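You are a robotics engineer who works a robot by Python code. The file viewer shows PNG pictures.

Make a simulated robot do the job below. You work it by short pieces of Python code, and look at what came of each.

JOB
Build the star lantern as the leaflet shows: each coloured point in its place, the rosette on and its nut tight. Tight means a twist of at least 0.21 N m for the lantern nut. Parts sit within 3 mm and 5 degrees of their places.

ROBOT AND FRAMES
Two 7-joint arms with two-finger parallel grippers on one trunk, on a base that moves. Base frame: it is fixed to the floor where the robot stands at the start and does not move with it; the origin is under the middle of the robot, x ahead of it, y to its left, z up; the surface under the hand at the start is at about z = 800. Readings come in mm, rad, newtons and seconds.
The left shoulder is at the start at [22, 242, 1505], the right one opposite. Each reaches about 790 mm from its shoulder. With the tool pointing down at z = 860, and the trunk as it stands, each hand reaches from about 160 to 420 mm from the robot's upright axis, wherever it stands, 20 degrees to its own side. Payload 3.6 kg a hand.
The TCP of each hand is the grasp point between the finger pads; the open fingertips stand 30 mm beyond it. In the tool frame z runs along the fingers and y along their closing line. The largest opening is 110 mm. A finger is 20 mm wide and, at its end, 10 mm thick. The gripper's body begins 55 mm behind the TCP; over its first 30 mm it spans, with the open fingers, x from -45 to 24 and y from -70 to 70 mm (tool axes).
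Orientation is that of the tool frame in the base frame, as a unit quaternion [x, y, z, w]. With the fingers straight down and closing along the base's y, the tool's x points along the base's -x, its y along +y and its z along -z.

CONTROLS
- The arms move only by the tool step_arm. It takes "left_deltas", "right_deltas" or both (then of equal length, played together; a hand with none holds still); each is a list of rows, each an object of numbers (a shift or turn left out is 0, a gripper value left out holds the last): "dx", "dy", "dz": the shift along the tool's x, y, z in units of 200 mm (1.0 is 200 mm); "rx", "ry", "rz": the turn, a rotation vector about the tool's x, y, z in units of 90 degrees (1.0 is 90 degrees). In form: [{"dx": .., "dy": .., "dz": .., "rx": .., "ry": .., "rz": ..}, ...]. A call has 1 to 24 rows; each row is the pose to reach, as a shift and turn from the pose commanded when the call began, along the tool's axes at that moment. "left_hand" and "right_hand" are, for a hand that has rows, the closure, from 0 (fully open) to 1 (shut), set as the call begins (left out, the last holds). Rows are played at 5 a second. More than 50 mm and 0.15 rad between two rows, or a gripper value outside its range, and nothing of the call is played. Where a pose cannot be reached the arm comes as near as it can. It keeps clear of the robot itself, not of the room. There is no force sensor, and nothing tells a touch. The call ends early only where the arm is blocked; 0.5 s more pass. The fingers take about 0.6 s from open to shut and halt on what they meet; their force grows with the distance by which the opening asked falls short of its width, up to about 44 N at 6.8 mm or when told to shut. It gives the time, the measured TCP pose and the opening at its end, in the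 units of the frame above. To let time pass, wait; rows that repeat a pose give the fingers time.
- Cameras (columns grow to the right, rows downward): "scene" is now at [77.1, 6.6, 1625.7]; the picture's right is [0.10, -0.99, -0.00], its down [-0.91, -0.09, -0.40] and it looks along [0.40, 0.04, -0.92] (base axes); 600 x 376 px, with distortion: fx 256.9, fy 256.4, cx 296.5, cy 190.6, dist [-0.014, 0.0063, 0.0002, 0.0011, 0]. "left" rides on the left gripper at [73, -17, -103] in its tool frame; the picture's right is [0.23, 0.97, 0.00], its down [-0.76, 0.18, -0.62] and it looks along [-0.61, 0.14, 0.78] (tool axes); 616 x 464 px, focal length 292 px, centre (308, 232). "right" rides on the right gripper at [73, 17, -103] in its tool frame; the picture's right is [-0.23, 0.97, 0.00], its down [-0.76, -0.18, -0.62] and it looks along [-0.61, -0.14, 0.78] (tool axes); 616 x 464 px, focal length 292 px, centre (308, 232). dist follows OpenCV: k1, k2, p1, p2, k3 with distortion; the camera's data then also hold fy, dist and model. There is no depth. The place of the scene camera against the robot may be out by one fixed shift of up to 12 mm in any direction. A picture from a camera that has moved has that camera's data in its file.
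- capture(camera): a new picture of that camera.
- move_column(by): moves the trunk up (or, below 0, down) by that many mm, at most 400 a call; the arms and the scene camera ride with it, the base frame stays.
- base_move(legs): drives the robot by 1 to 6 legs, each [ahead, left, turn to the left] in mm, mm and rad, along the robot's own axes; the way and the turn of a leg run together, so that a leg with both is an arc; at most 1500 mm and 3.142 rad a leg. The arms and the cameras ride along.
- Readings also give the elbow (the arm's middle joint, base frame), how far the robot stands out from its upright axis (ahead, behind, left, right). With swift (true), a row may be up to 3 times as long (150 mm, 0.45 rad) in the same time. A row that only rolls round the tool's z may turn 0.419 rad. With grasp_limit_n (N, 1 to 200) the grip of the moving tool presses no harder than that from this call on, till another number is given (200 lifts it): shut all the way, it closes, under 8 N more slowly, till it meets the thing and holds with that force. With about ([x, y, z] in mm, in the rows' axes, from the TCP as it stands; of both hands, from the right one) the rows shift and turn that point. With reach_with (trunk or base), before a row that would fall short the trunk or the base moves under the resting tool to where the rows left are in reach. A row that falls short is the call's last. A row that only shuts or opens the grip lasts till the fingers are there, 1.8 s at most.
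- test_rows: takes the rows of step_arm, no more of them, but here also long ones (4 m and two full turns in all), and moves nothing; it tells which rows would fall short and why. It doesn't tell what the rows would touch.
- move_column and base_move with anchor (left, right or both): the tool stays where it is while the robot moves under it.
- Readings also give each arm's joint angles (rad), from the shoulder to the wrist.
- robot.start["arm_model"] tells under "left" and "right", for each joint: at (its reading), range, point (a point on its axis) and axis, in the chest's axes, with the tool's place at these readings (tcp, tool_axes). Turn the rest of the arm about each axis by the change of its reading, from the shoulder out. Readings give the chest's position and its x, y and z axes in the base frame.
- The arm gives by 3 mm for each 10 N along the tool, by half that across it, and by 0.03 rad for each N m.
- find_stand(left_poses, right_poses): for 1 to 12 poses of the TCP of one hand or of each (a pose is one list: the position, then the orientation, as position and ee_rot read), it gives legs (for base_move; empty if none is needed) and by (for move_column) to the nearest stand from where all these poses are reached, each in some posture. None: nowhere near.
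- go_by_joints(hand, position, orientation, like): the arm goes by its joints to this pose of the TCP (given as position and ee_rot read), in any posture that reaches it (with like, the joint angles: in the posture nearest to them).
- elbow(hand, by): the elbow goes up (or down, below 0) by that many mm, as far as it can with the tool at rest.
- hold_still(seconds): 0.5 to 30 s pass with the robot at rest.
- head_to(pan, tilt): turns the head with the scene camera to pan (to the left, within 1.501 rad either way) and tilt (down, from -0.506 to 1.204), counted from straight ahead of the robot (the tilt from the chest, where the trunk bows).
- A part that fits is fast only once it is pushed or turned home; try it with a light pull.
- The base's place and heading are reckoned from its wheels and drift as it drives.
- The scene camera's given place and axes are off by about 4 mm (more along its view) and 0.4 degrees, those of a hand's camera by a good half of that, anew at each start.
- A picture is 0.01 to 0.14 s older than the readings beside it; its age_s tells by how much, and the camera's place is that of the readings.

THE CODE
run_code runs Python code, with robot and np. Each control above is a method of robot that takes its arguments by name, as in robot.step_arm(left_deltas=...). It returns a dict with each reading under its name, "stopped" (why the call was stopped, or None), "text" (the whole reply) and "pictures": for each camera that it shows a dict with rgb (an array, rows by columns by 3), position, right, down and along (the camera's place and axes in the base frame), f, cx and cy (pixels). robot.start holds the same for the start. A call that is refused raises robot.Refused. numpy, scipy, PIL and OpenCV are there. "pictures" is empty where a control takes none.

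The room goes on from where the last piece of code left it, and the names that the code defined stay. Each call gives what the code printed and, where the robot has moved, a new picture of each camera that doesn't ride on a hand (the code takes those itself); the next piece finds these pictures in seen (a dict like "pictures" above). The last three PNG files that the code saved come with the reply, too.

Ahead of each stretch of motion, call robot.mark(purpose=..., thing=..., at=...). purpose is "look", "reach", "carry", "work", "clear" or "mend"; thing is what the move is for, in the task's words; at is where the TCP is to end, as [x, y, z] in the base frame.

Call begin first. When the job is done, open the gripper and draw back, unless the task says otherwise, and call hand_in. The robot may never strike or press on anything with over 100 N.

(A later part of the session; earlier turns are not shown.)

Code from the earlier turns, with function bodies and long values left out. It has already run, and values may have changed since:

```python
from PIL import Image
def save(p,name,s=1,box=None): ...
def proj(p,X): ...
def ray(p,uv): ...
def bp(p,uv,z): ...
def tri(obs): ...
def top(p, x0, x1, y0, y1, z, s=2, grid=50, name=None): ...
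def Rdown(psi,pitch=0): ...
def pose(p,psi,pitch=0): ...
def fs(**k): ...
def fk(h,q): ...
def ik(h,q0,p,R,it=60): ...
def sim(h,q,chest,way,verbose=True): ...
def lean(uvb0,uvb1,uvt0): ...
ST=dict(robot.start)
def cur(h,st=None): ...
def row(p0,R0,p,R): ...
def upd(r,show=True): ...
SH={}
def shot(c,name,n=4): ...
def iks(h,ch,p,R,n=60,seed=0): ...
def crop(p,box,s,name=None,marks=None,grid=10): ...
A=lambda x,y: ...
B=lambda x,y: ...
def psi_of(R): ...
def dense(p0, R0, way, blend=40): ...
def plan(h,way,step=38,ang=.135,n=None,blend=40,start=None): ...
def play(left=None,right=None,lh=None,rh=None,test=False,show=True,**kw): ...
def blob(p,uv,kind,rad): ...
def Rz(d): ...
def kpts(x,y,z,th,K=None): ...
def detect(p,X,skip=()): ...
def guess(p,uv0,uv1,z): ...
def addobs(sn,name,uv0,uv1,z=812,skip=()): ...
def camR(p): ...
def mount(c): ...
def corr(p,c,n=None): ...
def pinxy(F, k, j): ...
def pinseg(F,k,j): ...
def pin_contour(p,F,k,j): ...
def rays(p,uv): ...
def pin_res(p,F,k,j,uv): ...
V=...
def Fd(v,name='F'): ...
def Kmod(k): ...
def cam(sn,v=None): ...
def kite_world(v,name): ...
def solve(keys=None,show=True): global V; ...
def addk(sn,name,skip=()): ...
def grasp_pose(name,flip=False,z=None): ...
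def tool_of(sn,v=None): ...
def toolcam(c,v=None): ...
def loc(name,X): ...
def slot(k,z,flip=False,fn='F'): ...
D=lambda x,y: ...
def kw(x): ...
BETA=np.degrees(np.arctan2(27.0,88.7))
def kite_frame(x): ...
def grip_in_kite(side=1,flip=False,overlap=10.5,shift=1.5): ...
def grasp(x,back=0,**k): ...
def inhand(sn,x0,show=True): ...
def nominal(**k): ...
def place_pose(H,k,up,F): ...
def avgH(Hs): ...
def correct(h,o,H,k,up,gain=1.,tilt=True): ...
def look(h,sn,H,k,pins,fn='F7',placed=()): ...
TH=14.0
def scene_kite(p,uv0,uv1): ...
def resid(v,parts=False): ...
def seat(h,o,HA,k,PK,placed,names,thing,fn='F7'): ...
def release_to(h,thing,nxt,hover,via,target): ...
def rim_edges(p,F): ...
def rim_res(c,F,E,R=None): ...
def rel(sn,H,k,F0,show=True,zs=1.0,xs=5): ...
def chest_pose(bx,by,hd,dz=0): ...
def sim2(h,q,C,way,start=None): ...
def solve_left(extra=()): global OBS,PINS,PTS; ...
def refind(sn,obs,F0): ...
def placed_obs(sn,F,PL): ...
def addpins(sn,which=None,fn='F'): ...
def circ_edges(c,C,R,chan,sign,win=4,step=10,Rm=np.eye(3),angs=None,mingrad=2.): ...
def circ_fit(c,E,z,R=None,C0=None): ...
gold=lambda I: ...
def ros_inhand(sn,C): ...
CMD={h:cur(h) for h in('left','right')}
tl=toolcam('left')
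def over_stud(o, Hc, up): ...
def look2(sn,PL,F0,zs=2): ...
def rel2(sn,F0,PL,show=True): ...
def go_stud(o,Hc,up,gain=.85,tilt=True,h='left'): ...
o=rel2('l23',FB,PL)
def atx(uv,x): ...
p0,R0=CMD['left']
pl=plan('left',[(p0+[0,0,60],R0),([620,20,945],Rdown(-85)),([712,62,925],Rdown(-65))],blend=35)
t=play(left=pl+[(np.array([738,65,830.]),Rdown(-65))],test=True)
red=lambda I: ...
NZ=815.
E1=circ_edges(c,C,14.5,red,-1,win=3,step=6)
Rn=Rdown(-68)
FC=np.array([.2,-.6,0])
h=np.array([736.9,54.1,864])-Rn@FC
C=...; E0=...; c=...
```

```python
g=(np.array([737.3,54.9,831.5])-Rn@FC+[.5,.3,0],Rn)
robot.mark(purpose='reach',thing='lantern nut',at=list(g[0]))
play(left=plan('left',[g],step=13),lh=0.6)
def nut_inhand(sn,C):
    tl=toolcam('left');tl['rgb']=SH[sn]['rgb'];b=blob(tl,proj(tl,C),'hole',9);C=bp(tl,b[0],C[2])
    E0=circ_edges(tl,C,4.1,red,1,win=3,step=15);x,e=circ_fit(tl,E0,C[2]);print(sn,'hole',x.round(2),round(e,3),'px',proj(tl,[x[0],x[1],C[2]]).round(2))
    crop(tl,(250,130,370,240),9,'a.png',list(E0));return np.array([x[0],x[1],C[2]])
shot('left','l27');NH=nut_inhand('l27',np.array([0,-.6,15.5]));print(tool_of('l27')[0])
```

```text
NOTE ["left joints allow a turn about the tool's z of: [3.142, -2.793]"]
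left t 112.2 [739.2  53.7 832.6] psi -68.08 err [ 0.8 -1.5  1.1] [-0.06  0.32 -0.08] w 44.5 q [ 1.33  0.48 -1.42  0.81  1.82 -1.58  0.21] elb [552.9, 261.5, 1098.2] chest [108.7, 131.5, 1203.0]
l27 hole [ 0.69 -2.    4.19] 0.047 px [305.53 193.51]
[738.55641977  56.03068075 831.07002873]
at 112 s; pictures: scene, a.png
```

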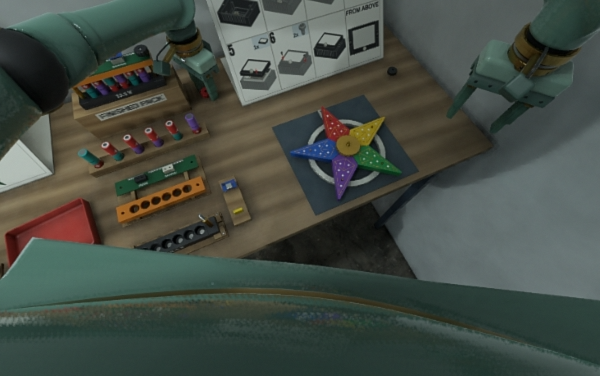

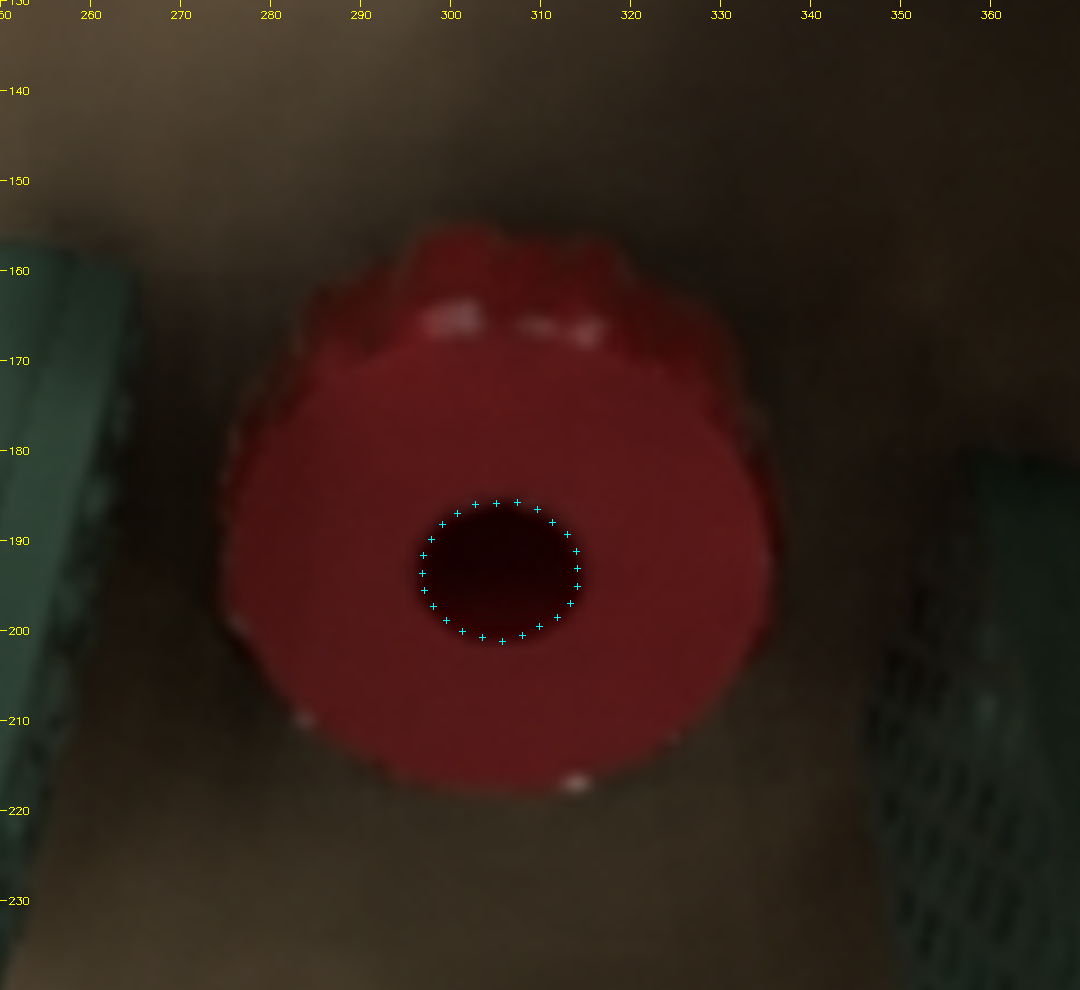

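```python
play(left=[g],lh=1,grasp_limit_n=22)
shot('left','l28');NH=nut_inhand('l28',np.array([.7,-.6,15.5]))
FB=o['F'].copy();FB['z']=V['F'][3];print(FB['x'],FB['y'],FB['th'])
def steady_pose(F,back=0,pitch=50):
    th=F['th']-144;R=Rdown(th+180,pitch);tip=np.array([F['x'],F['y'],F['z']+6.5])+Rz(th)@[106,0,0]
    return tip-R[:,2]*(25+back)-R@[1,-.27,0],R
Cc=(np.array(ST['chest position']),np.array(ST['chest axes']).T)
def simpl(h,pl):
    q=np.array(ST[h+'_joint angles'])
    for i,(p,R) in enumerate(pl):
        q,e,pts=ik(h,q,Cc[1].T@(p-Cc[0]),Cc[1].T@R)
        if i%3==0 or i==len(pl)-1: print(i,q.round(2),round(e,1),(Cc[1]@pts[3]+Cc[0]).round())
sp=steady_pose(FB,45);print(sp[0])
pR=plan('right',[sp,steady_pose(FB)]);print(len(pR),play(right=pR,test=True));simpl('right',pR)
```

```text
NOTE ["left joints allow a turn about the tool's z of: [3.142, -2.793]"]
left t 113.3 [738.9  53.6 832.7] psi -68.08 err [ 0.5 -1.6  1.2] [-0.06  0.32 -0.08] w 28.6 q [ 1.33  0.47 -1.42  0.8   1.82 -1.58  0.22] elb [552.9, 261.5, 1098.2] chest [108.6, 131.6, 1203.0]
l28 hole [ 1.09 -0.4   4.21] 0.036 px [308.99 193.47]
411.0517741256333 -162.73536725987188 -4.310168638864385
[ 275.63288804 -246.02126897  865.4017597 ]
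15 right hand would fall short: row 13 (row 13: joint 3, 7 at its end (1 is at the shoulder); short by 6.0 mm and 0.087 rad; another posture of the arm reaches the last pose; with reach_with the robot looks for a place from which the rows are in reach)
0 [ 1.85  0.97 -1.93  1.89 -2.03  1.53 -2.39] 0.0 [  15. -390. 1220.]
3 [ 1.77  1.1  -1.93  2.08 -2.15  1.24 -2.49] 0.0 [ -23. -392. 1201.]
6 [ 1.66  1.2  -1.95  2.17 -2.23  0.91 -2.66] 0.0 [ -57. -388. 1184.]
9 [ 1.6   1.25 -2.06  2.16 -2.16  0.51 -2.94] 0.0 [ -75. -385. 1175.]
12 [ 1.86  1.1  -2.56  2.05 -2.55 -0.07 -2.54] 0.0 [ -33. -391. 1201.]
14 [ 1.58  1.02 -2.3   1.96 -2.38 -0.03 -2.79] 0.0 [ -10. -389. 1159.]
at 113 s; pictures: scene, a.png
```

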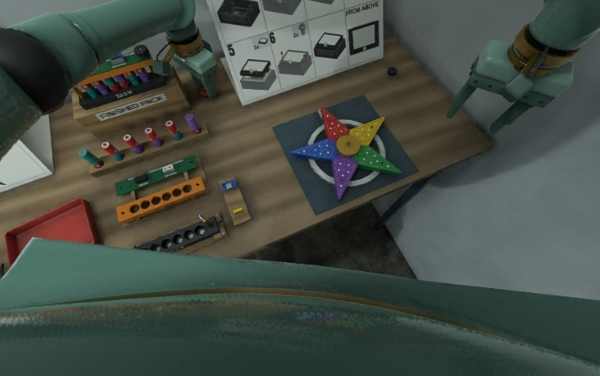

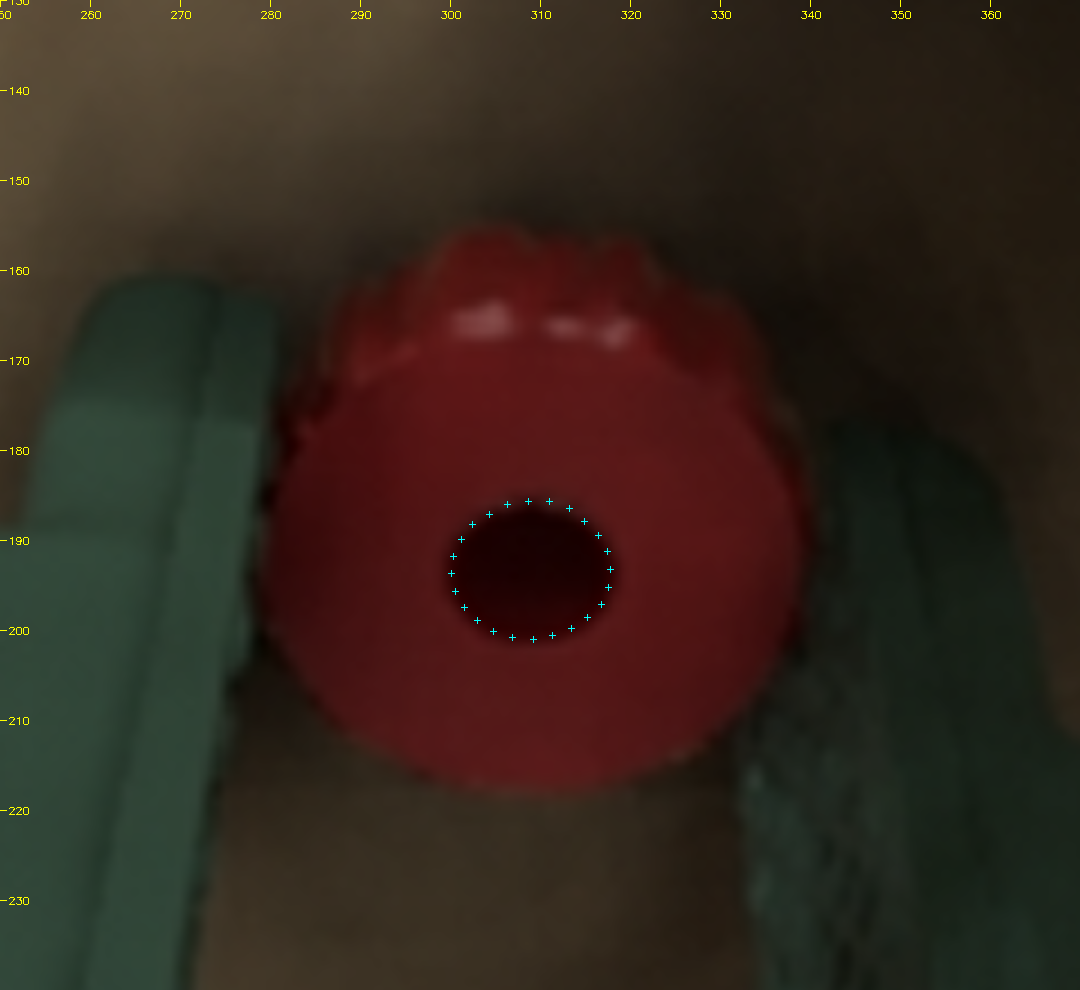

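```python
def steady_pose(F,back=0,pitch=38,dpsi=-14):
    th=F['th']-144;R=Rdown(th+180+dpsi,pitch);tip=np.array([F['x'],F['y'],F['z']+5.0])+Rz(th)@[106,0,0]
    return tip-R[:,2]*(25+back)-R@[1,-.27,0],R
for pitch,dp in((38,-14),(33,-14),(38,-24)):
    sp=steady_pose(FB,45,pitch,dp)
    pR=plan('right',[sp,steady_pose(FB,0,pitch,dp)]);print(pitch,dp,len(pR),play(right=pR,test=True));simpl('right',pR[:])
NB=NH+[0,0,12]
p0,R0=CMD['left'];Rs=Rdown(28);ps=np.array([FB['x'],FB['y'],814.2+37])-Rs@NB
pL=plan('left',[(p0+[0,0,45],R0),(p0+[-25,0,100],R0),([590,-20,945],Rdown(-30)),(ps+[8,6,32],Rs),(ps,Rs)],blend=28);print(len(pL),play(left=pL,test=True));simpl('left',pL)
```

```text
38 -14 13 every row is in reach
0 [ 1.85  0.96 -1.93  1.9  -2.03  1.53 -2.39] 0.0 [  17. -390. 1220.]
3 [ 1.78  1.05 -1.95  2.09 -2.19  1.29 -2.45] 0.0 [ -11. -392. 1204.]
6 [ 1.68  1.13 -1.99  2.22 -2.37  1.02 -2.55] 0.0 [ -35. -391. 1186.]
9 [ 1.57  1.17 -2.04  2.25 -2.53  0.72 -2.68] 0.0 [ -52. -388. 1169.]
12 [ 1.4   1.05 -2.    2.11 -2.69  0.57 -2.64] 0.0 [ -19. -385. 1135.]
33 -14 13 every row is in reach
0 [ 1.85  0.96 -1.93  1.89 -2.03  1.54 -2.39] 0.0 [  18. -390. 1220.]
3 [ 1.79  1.03 -1.95  2.07 -2.17  1.32 -2.48] 0.0 [  -4. -392. 1206.]
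6 [ 1.71  1.09 -1.99  2.19 -2.32  1.08 -2.59] 0.0 [ -23. -392. 1190.]
9 [ 1.62  1.12 -2.04  2.24 -2.46  0.82 -2.74] 0.0 [ -35. -390. 1174.]
12 [ 1.46  1.   -2.03  2.11 -2.59  0.67 -2.72] 0.0 [  -3. -387. 1143.]
38 -24 12 every row is in reach
0 [ 1.85  0.96 -1.93  1.9  -2.04  1.53 -2.38] 0.0 [  17. -390. 1220.]
3 [ 1.78  1.05 -1.96  2.13 -2.26  1.29 -2.37] 0.0 [ -10. -392. 1203.]
6 [ 1.66  1.12 -2.01  2.27 -2.54  1.04 -2.38] 0.0 [ -31. -391. 1182.]
9 [ 1.46  1.16 -2.    2.3  -2.85  0.79 -2.43] 0.0 [ -50. -386. 1153.]
11 [ 0.97  1.07 -1.52  2.17 -2.85  0.85 -2.68] 0.0 [ -50. -367. 1083.]
17 every row is in reach
0 [ 1.36  0.5  -1.42  0.87  1.84 -1.62  0.27] 0.0 [ 556.  270. 1107.]
3 [ 1.49  0.63 -1.46  1.26  1.99 -1.82  0.72] 0.0 [ 569.  303. 1148.]
6 [ 1.56  0.56 -1.57  1.46  2.02 -1.79  1.39] 0.0 [ 569.  281. 1161.]
9 [ 1.61  0.4  -1.67  1.51  2.01 -1.72  1.97] 0.0 [ 560.  232. 1169.]
12 [ 1.63  0.19 -1.75  1.44  2.01 -1.64  2.5 ] 0.0 [ 534.  170. 1171.]
15 [ 1.61 -0.05 -1.83  1.28  2.01 -1.55  2.89] 0.0 [ 491.  110. 1164.]
16 [ 1.57 -0.07 -1.83  1.24  1.97 -1.53  2.88] 0.0 [ 484.  106. 1151.]
at 113 s; pictures: scene
```

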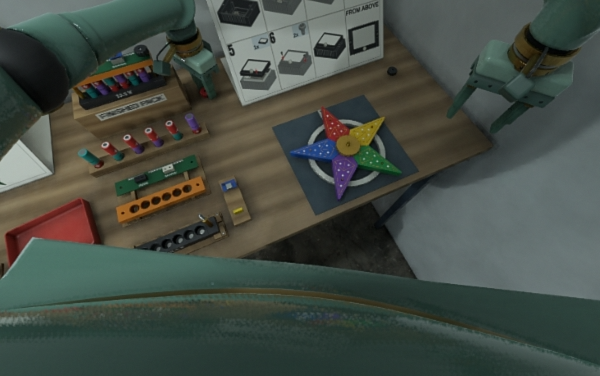

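```python
Rs=Rdown(22);ps=np.array([FB['x'],FB['y'],814.2+38])-Rs@NB
pL=plan('left',[(p0+[0,0,45],R0),(p0+[-25,0,100],R0),([590,-20,945],Rdown(-32)),(ps+[8,6,32],Rs),(ps,Rs)],blend=28)
pR=plan('right',[steady_pose(FB,48,36)],n=len(pL)-2)
t=play(left=pL,right=pR,test=True);print(t);assert 'every row' in t
robot.mark(purpose='carry',thing='lantern nut',at=list(ps-[0,0,8]))
play(left=pL,right=pR,rh=0.6)
shot('left','l29');shot('right','r34');nut_inhand('l29',NH);os_=None
import shutil;shutil.copy('a.png','c.png')
PLall=[(k,()) for k in range(5)]
save(SH['r34'],'b.png',2.5,(0,0,616,320))
def visible(sn,F,w=None):
    # dots not hidden by fingers, nut or the hand's body
    p=SH[sn];c=corr(p,V[p['cam']]);out=[]
    for k in range(5):
        X=kpts(*pinxy(F,k,0),F['z']+TH,F['th']-72*k,Kmod(V['K']));U=proj(c,X)
        out.append((k,tuple(i for i in range(8) if (U[i,1]>150 and abs(U[i,0]-308)<62+(U[i,1]-150)*.35) or U[i,1]>245)))
    return out
o=rel2('l29',FB,visible('l29',FB));over_stud(o,NB,38);
```

```text
every row is in reach
NOTE ["left joints allow a turn about the tool's z of: [5.76, -0.698]", "right joints allow a turn about the tool's z of: [6.283, -0.698]"]
left t 117.2 [ 410.  -161.6  879.7] psi 22.37 err [-1.9  0.4  0. ] [ 0.04 -0.22  0.37] w 28.6 q [ 1.57 -0.07 -1.84  1.25  1.97 -1.53  2.79] elb [483.0, 104.2, 1152.6] chest [108.6, 131.5, 1202.9]
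right t 117.2 [ 281.5 -231.2  879.3] psi 17.88 err [ 0.8 -0.2  1.5] [ 0.11 -0.08  0.25] w 44.0 q [ 1.56  1.17 -2.06  2.24 -2.52  0.64 -2.79] elb [-49.6, -388.9, 1165.8] chest [108.6, 131.5, 1202.9]
l29 hole [ 1.01 -0.29  4.33] 0.063 px [309.17 193.65]
l29 n 16 frame shift [ 2.39 -1.63  1.46  0.06  0.08  0.08] rms 0.58 tool-cmd [-1.53  0.24  0.57]
underside minus stud foot [-3.92  1.92 38.17] lean [-0.01  0.12]
at 117 s; pictures: scene, c.png, b.png, a.png
```

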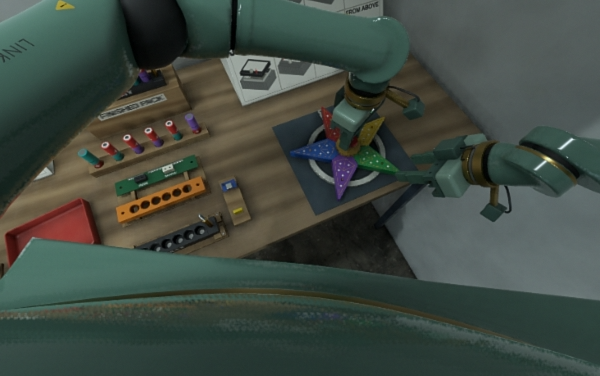

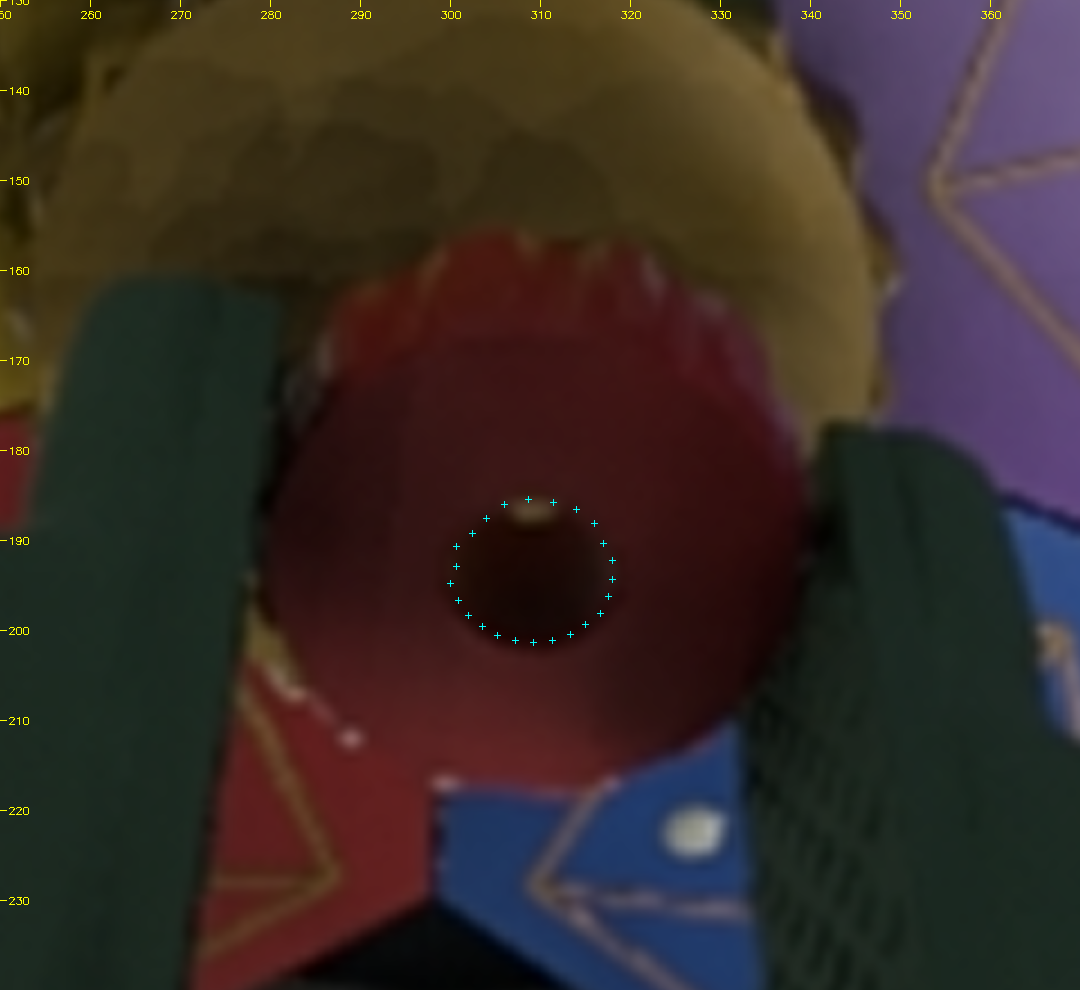

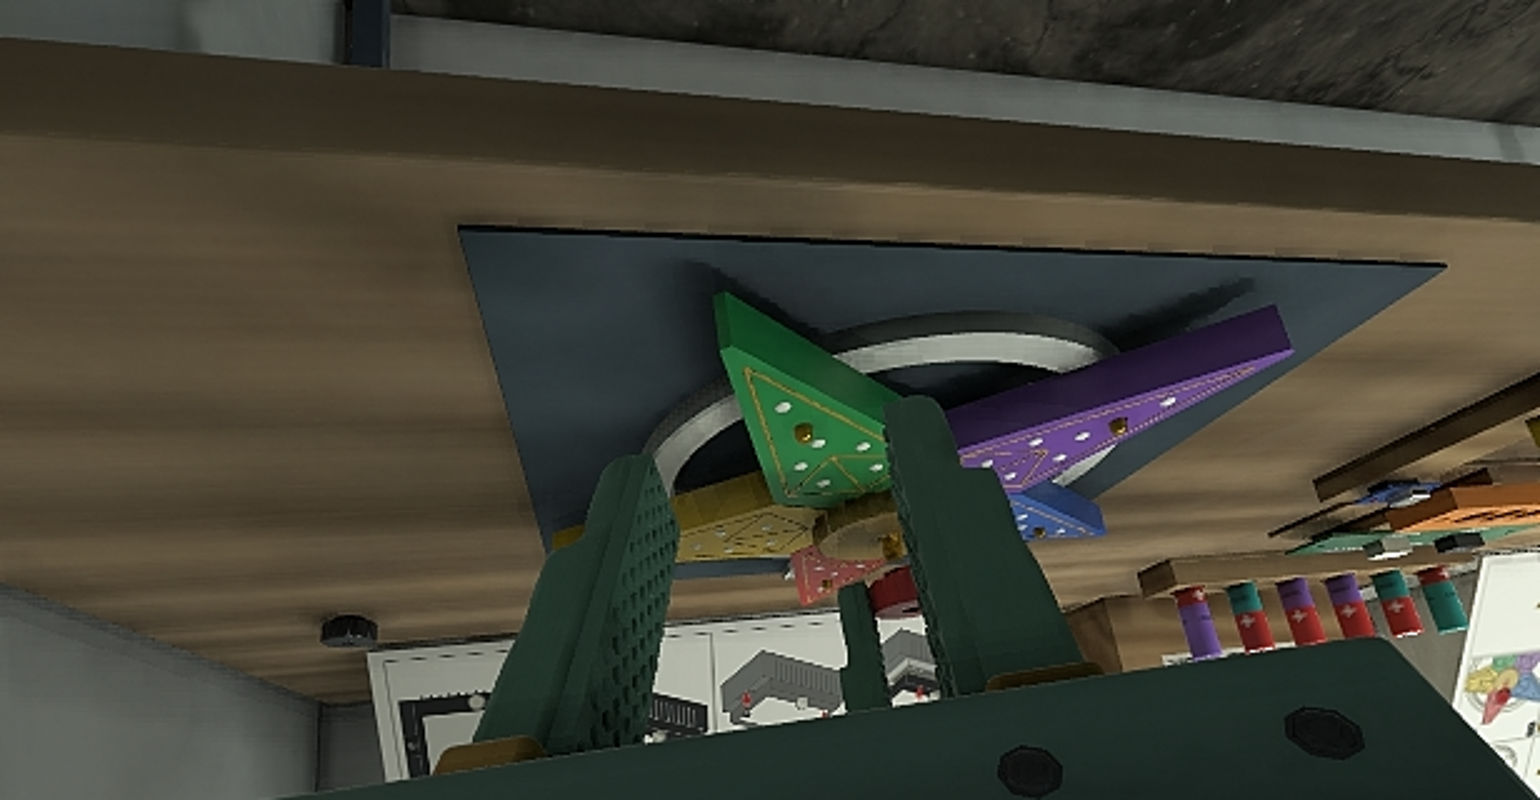

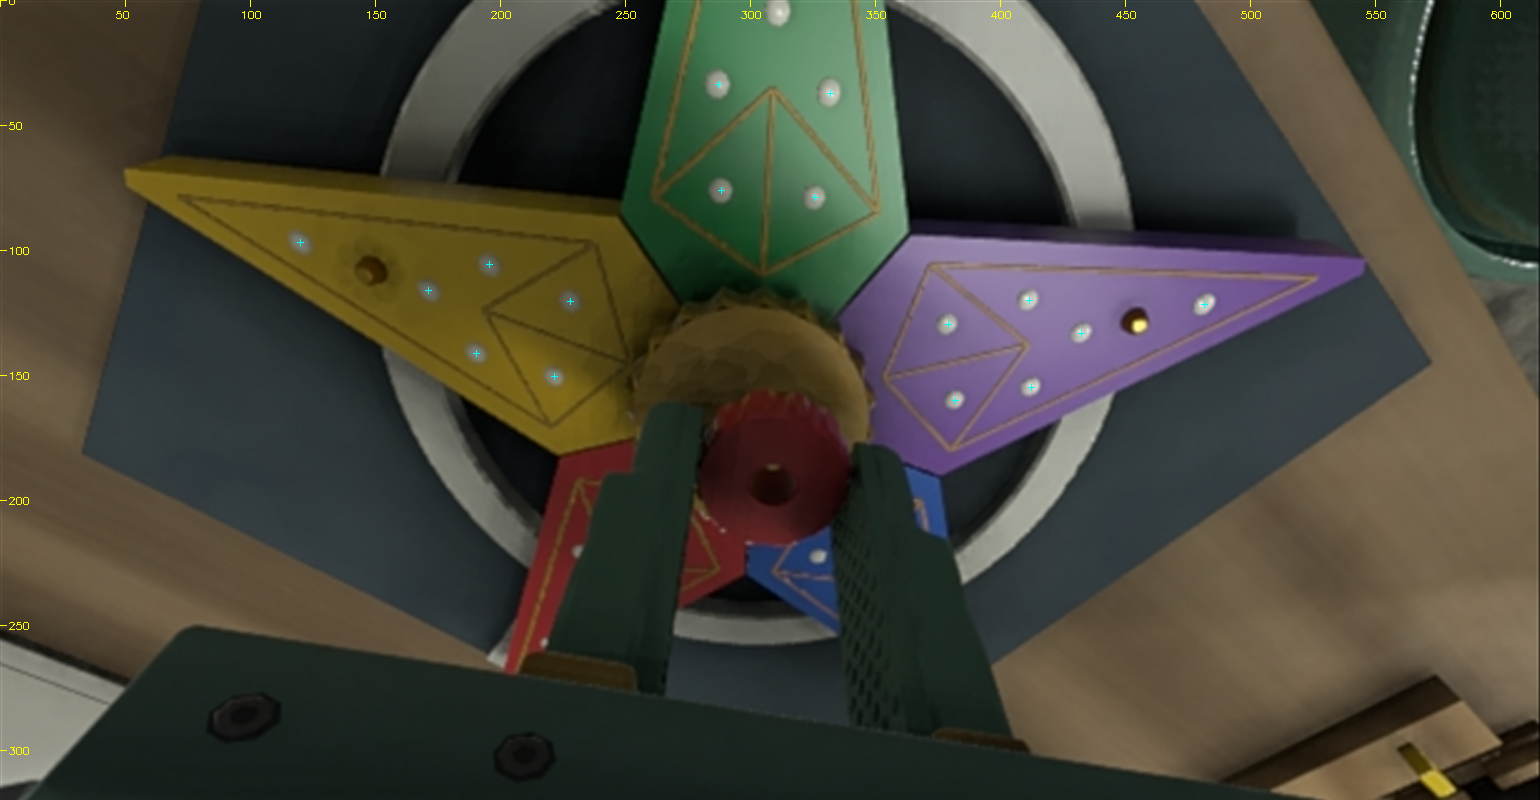

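```python
F29=o['F']
pr=SH['r34'];FR=refind('r34',[(2,7,(783/2.5-.3,408/2.5-.3)),(3,7,(1168/2.5-.3,401/2.5-.3))],FB)
FR={**FB,'x':FR[0],'y':FR[1],'th':FR[2]}
oR=rel2('r34',FR,[(2,(6,)),(3,(2,3))]);print({k:round(oR['F'][k],2) for k in('x','y','z','th')});shutil.copy('a.png','b.png')
pd,Rd=steady_pose(oR['F'],0,36);tR=(CMD['right'][0]+(pd-oR['pos'])+[0,0,.5],CMD['right'][1]);print(tR[0])
tL=go_stud(o,NB,32.5)
pR=plan('right',[tR],step=14);pL=plan('left',[tL],n=len(pR))
robot.mark(purpose='reach',thing='green point, to steady the lantern',at=list(tR[0]))
play(left=pL,right=pR)
shot('left','l30');shot('right','r35');o=rel2('l30',F29,visible('l30',F29));over_stud(o,NB,32.5);save(SH['r35'],'b.png',4,(150,60,480,310))
```

```text
[ 409.7793854  -165.92057039   -4.02866412] [-0.2 -0.1  0.3  0.4]
r34 n 9 frame shift [ 0.56  0.31 -0.52 -0.01 -0.    0.01] rms 0.15 tool-cmd [ 2.28 -1.31  1.27]
{'x': np.float64(410.34), 'y': np.float64(-165.61), 'z': np.float64(812.62), 'th': np.float64(-4.04)}
[ 304.82913069 -224.42482485  837.66491564]
underside minus stud foot [-3.92  1.92 38.17] lean [-0.01  0.12]
move [ 3.33 -1.59 -5.67]
NOTE ["left joints allow a turn about the tool's z of: [5.76, -0.698]", "right joints allow a turn about the tool's z of: [6.283, -0.698]"]
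left t 118.6 [ 414.6 -163.8  875.4] psi 22.15 err [-0.6 -0.3  1.4] [0.12 0.01 0.15] w 28.6 q [ 1.56 -0.08 -1.84  1.22  1.96 -1.53  2.76] elb [482.2, 105.7, 1150.1] chest [108.6, 131.5, 1202.9]
right t 118.6 [ 303.7 -224.8  837.9] psi 18.01 err [-1.1 -0.4  0.2] [ 0.08 -0.09  0.36] w 44.0 q [ 1.42  1.04 -2.01  2.12 -2.64  0.6  -2.69] elb [-18.2, -387.7, 1138.8] chest [108.6, 131.5, 1202.9]
l30 n 16 frame shift [ 0.71  0.5   1.14 -0.14  0.1   0.09] rms 0.61 tool-cmd [ 0.45 -0.28  2.86]
underside minus stud foot [ 0.65 -0.66 33.64] lean [-0.04  0.17]
at 119 s; pictures: scene, a.png, b.png
```

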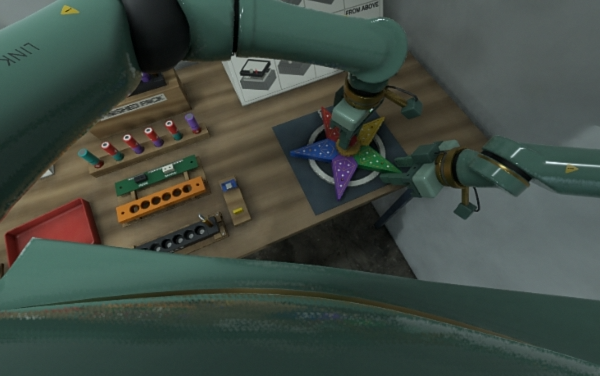

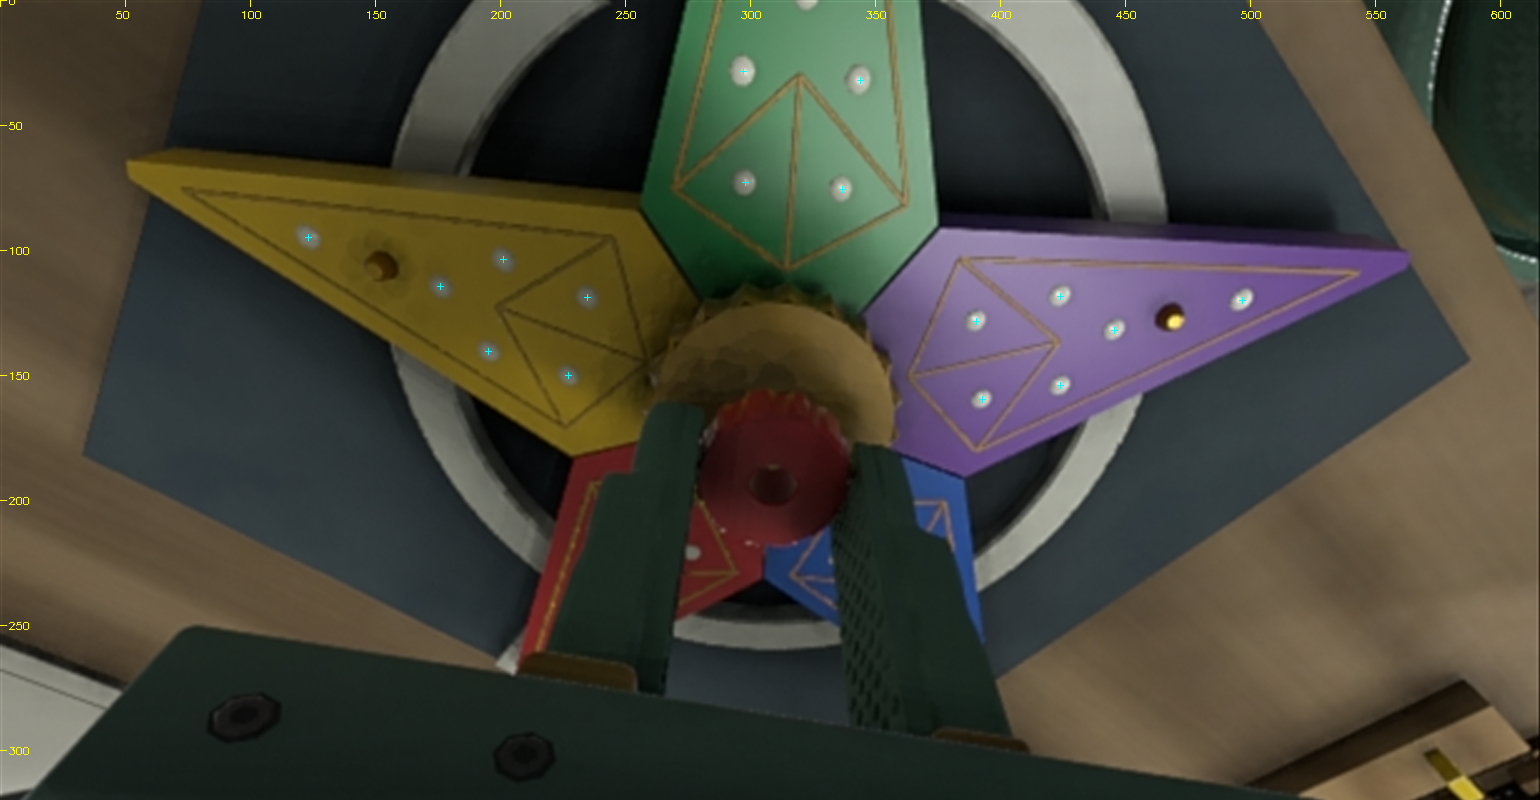

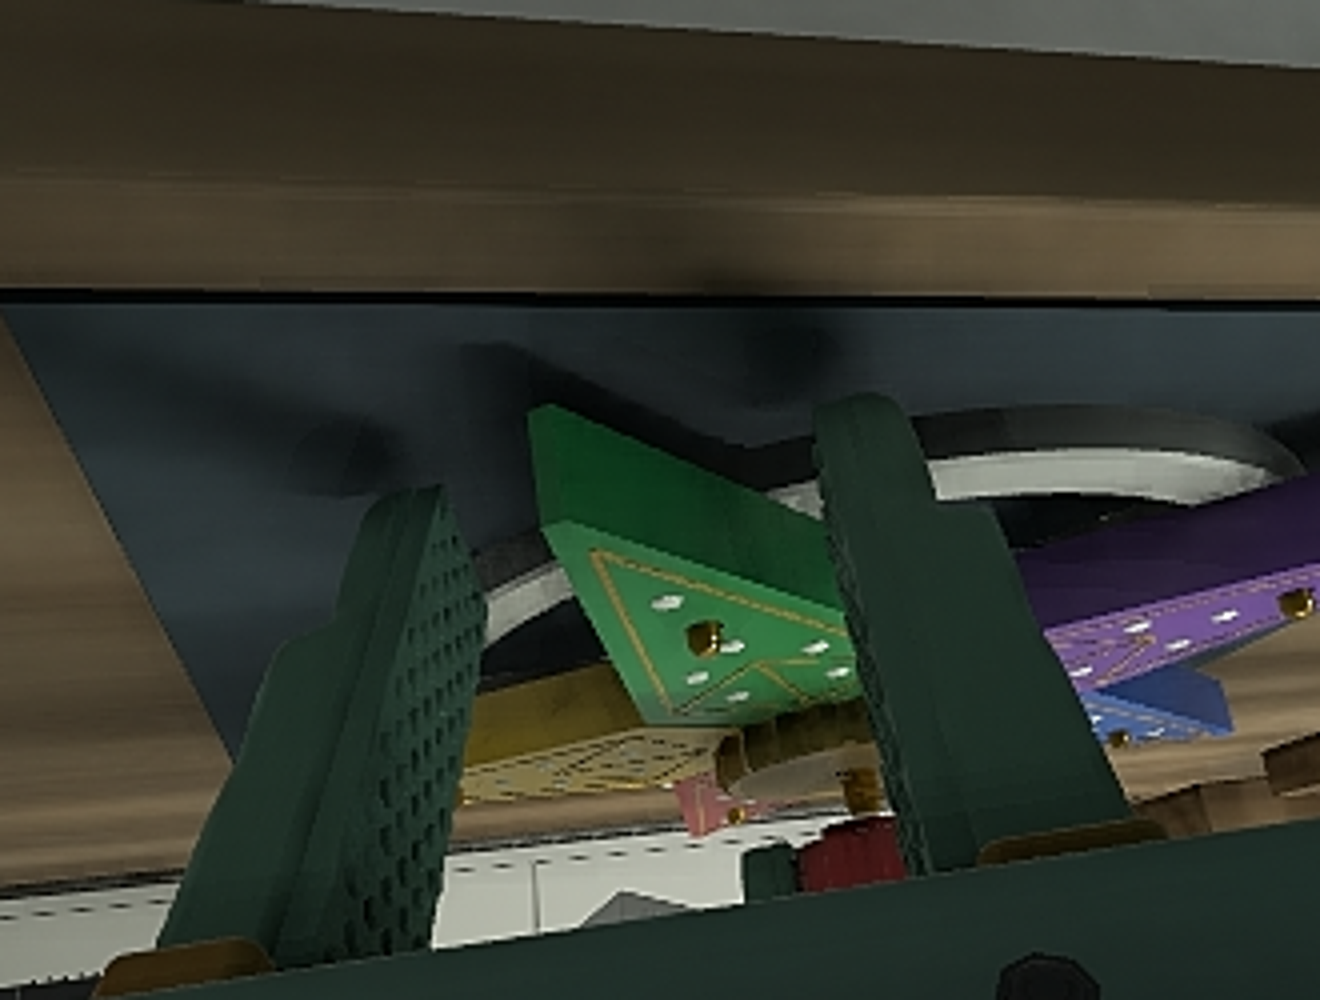

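```python
oR=rel2('r35',oR['F'],[(2,(2,3,6)),(3,(2,3))]);Fr=oR['F']
for u in(70,75,80,85,90,95):
  for zz in (0,14):
    w_=1.3+(106.7-u)*np.tan(np.radians(BETA));X=kpts(*pinxy(Fr,2,0),Fr['z']+zz,Fr['th']-144,np.array([[u,w_,0],[u,-w_,0]]));print(u,zz,((X-oR['pos'])@oR['R']).round(1).tolist())
NB=bp(tl,proj(tl,NH),15.3)+[0,0,12];print(NB)
t=go_stud(o,NB,26.5,gain=.8,tilt=False)
robot.mark(purpose='work',thing='lantern nut',at=list(t[0]))
play(left=plan('left',[t],step=3.5))
shot('left','l31');shot('right','r36');nut_inhand('l31',NH);o=rel2('l31',F29,visible('l31',F29));over_stud(o,NB,30);save(SH['r36'],'b.png',8,(300,220,420,300))
```

```text
r35 n 7 frame shift [-0.59  0.38  0.5  -0.11  0.02 -0.02] rms 0.18 tool-cmd [ 0.14 -0.31  1.32]
70 0 [[-10.4, -9.9, 39.6], [-5.5, 14.3, 36.0]]
70 14 [[-18.6, -9.8, 28.2], [-13.7, 14.4, 24.7]]
75 0 [[-6.1, -9.6, 36.5], [-1.8, 11.7, 33.4]]
75 14 [[-14.4, -9.6, 25.2], [-10.1, 11.7, 22.1]]
80 0 [[-1.9, -9.3, 33.4], [1.8, 9.0, 30.7]]
80 14 [[-10.2, -9.3, 22.1], [-6.5, 9.0, 19.4]]
85 0 [[2.3, -9.1, 30.3], [5.4, 6.3, 28.1]]
85 14 [[-6.0, -9.0, 19.0], [-2.9, 6.3, 16.8]]
90 0 [[6.5, -8.8, 27.3], [9.0, 3.6, 25.4]]
90 14 [[-1.7, -8.8, 15.9], [0.8, 3.6, 14.1]]
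95 0 [[10.7, -8.5, 24.2], [12.6, 0.9, 22.8]]
95 14 [[2.5, -8.5, 12.9], [4.4, 0.9, 11.5]]
[ 1.2032698  -0.43025665 27.3       ]
underside minus stud foot [ 0.56 -0.73 33.84] lean [-0.04  0.17]
move [-0.44  0.58 -7.34]
NOTE ["left joints allow a turn about the tool's z of: [5.76, -0.698]"]
left t 120.0 [ 414.9 -163.9  870.2] psi 22.26 err [ 0.1 -0.9  3.5] [ 0.02 -0.12  0.26] w 28.5 q [ 1.55 -0.08 -1.84  1.22  1.95 -1.52  2.76] elb [485.4, 107.1, 1143.8] chest [108.6, 131.6, 1203.0]
l31 hole [ 0.87 -0.36  4.28] 0.072 px [308.96 193.86]
l31 n 16 frame shift [ 0.33  0.32  0.63 -0.12  0.04  0.05] rms 0.64 tool-cmd [ 0.68 -0.47  3.81]
underside minus stud foot [ 0.83 -0.16 27.96] lean [0.17 0.16]
at 120 s; pictures: scene, a.png, b.png
```

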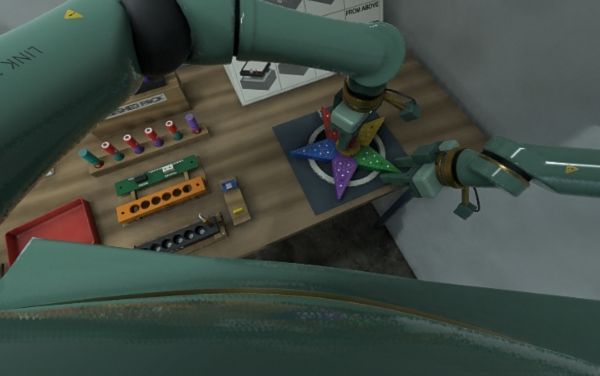

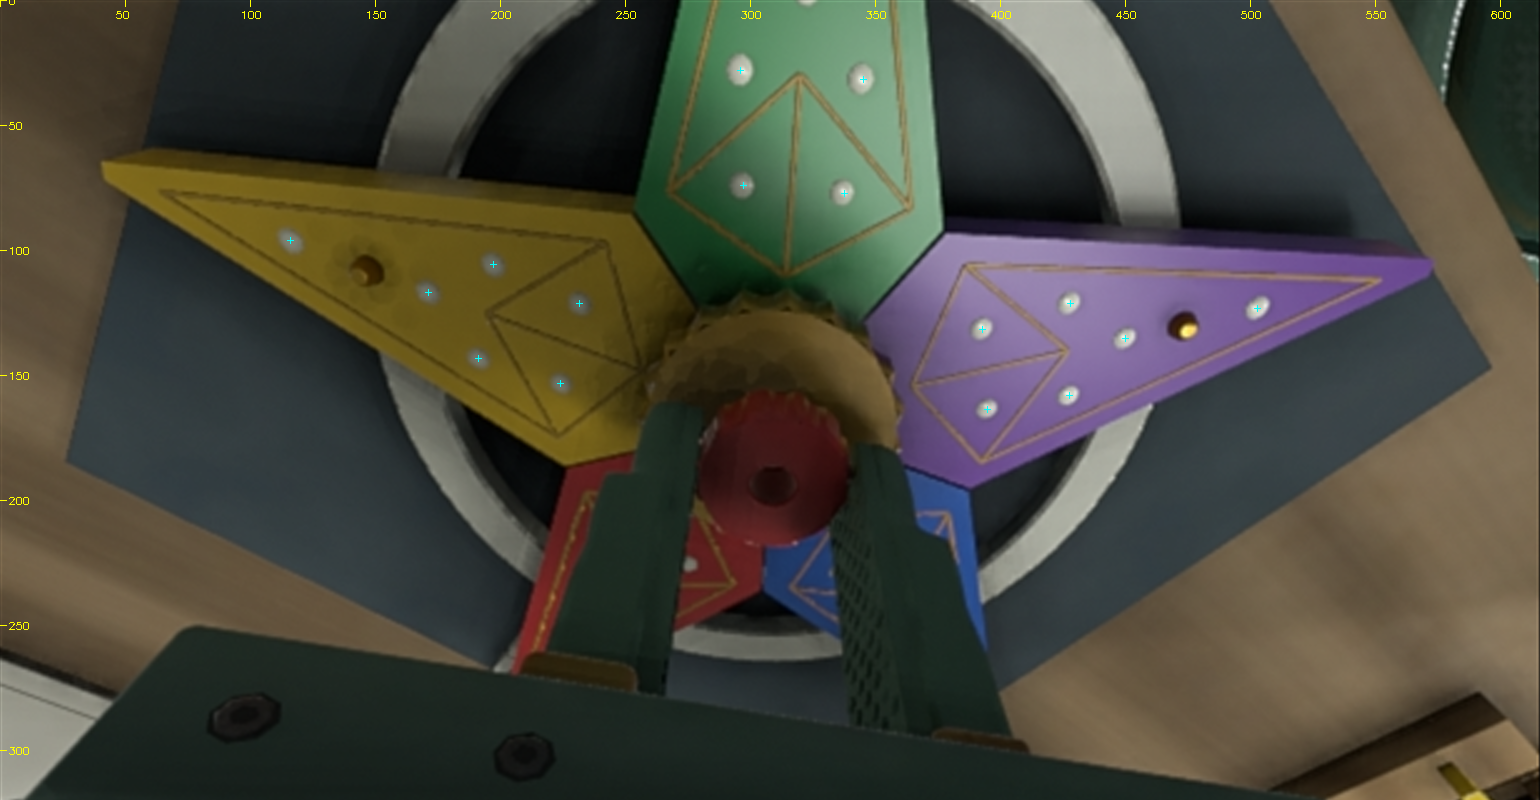

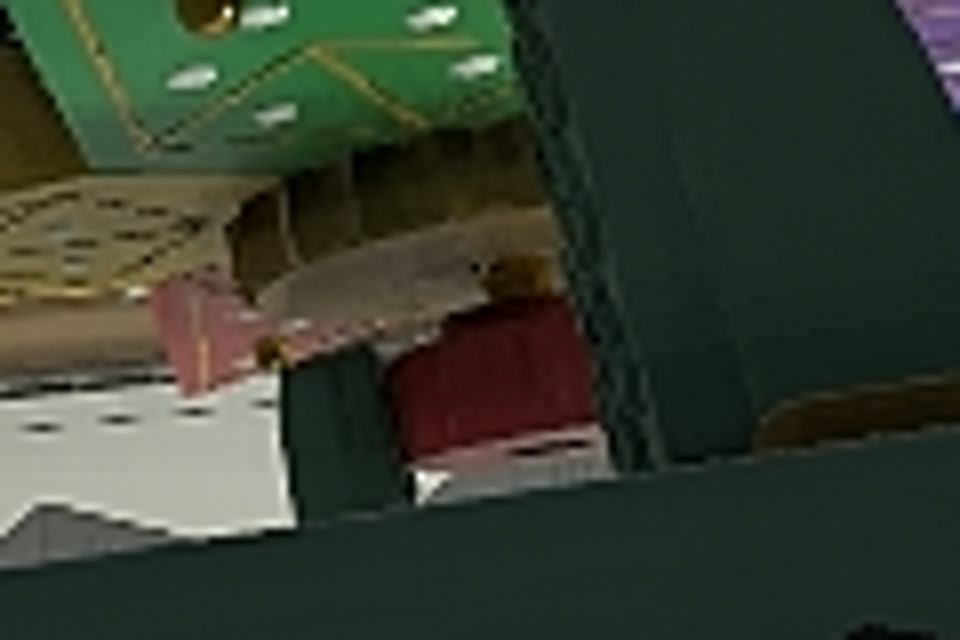

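```python
robot.mark(purpose='work',thing='green point, to steady the lantern',at=list(CMD['right'][0]))
play(right=[CMD['right']],rh=1,grasp_limit_n=8)
shot('right','r37');shot('left','l32');o=rel2('l32',F29,visible('l32',F29));over_stud(o,NB,30);save(SH['r37'],'b.png',4,(150,60,480,310))
def roll_rows(deg,dz=0,dxy=(0,0),step=22):
    n=int(np.ceil(abs(deg)/step+1));w=np.ones(n)
    if n>2:w[0]=w[-1]=.5
    f=np.cumsum(w)/w.sum()
    return [dict(dx=float(dxy[0]*s/200),dy=float(dxy[1]*s/200),dz=float(dz*s/200),rz=float(deg*s/90)) for s in f]
print(robot.test_rows(left_deltas=roll_rows(322,2))['text'])
```

```text
NOTE ["right joints allow a turn about the tool's z of: [6.283, -0.698]"]
right t 122.0 [ 304.1 -225.   839.1] psi 18.13 err [-0.7 -0.6  1.4] [ 0.17 -0.22  0.51] w 20.7 q [ 1.42  1.04 -2.01  2.12 -2.64  0.59 -2.69] elb [-16.9, -388.4, 1142.8] chest [108.5, 131.7, 1203.0]
l32 n 16 frame shift [ 1.2  -0.61  0.35  0.21 -0.27 -0.16] rms 1.09 tool-cmd [ 1.05 -1.06  3.74]
underside minus stud foot [ 0.44  0.02 28.17] lean [ 0.43 -0.18]
every row is in reach
at 122 s; pictures: scene, a.png, b.png
```

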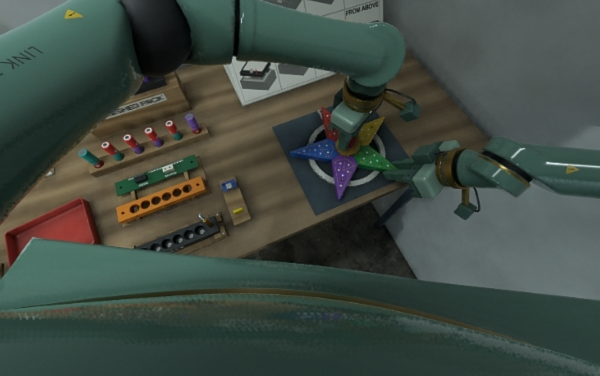

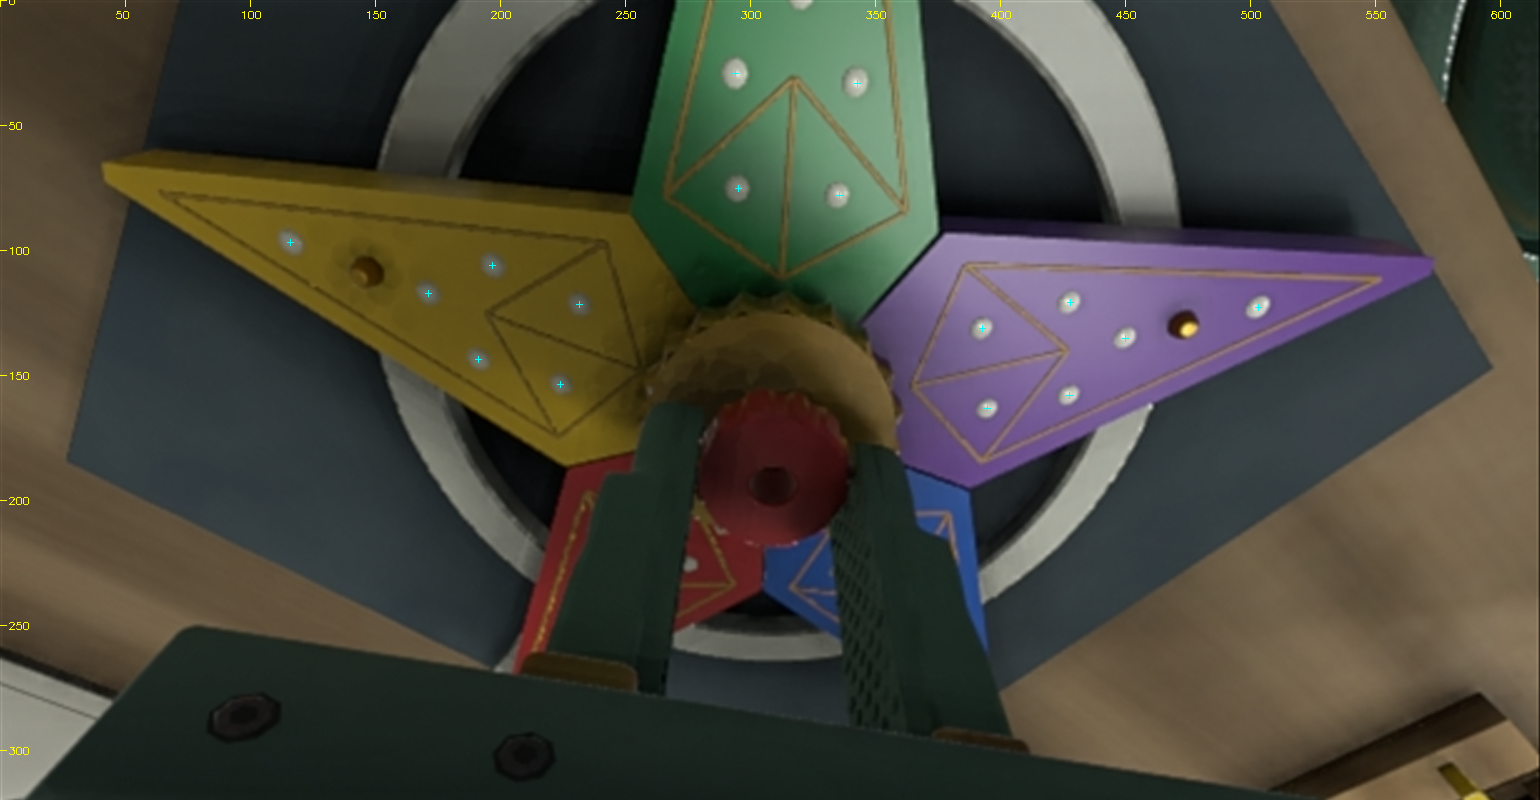

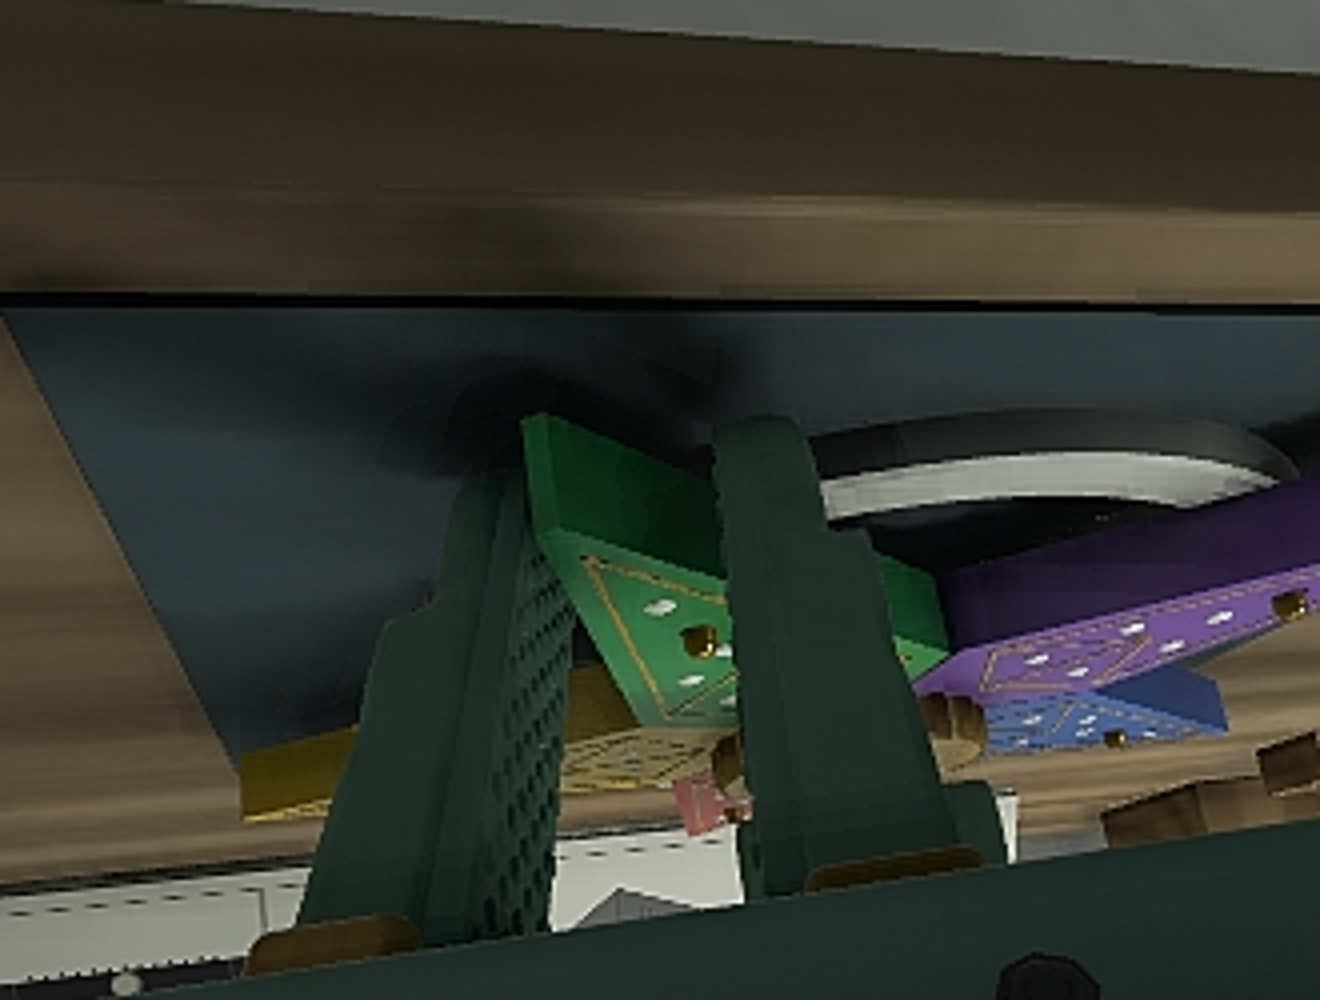

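```python
for k in SH['l32']['placed']:
    print(k,{i:(SH['l32']['placed'][k][i]-SH['l31']['placed'][k][i]).round(2).tolist() for i in SH['l32']['placed'][k] if i in SH['l31']['placed'][k]})
a=crop(SH['r36'],(265,140,400,260),6,grid=20);b=crop(SH['r37'],(265,140,400,260),6,grid=20);Image.fromarray(np.hstack([a,b])).save('a.png')
```

```text
1 {2: [-0.02, 0.24], 3: [-0.02, 0.13], 4: [0.06, 0.27], 5: [-0.17, 0.21], 6: [0.01, 0.23], 7: [0.09, 0.52]}
2 {2: [-2.08, 1.17], 3: [-1.92, 0.96], 4: [-2.01, 1.4], 5: [-2.26, 1.46]}
3 {2: [-0.01, -0.15], 3: [0.11, -0.12], 4: [0.01, -0.27], 5: [0.07, -0.16], 6: [0.12, -0.27], 7: [0.18, -0.32]}
at 122 s; pictures: a.png
```

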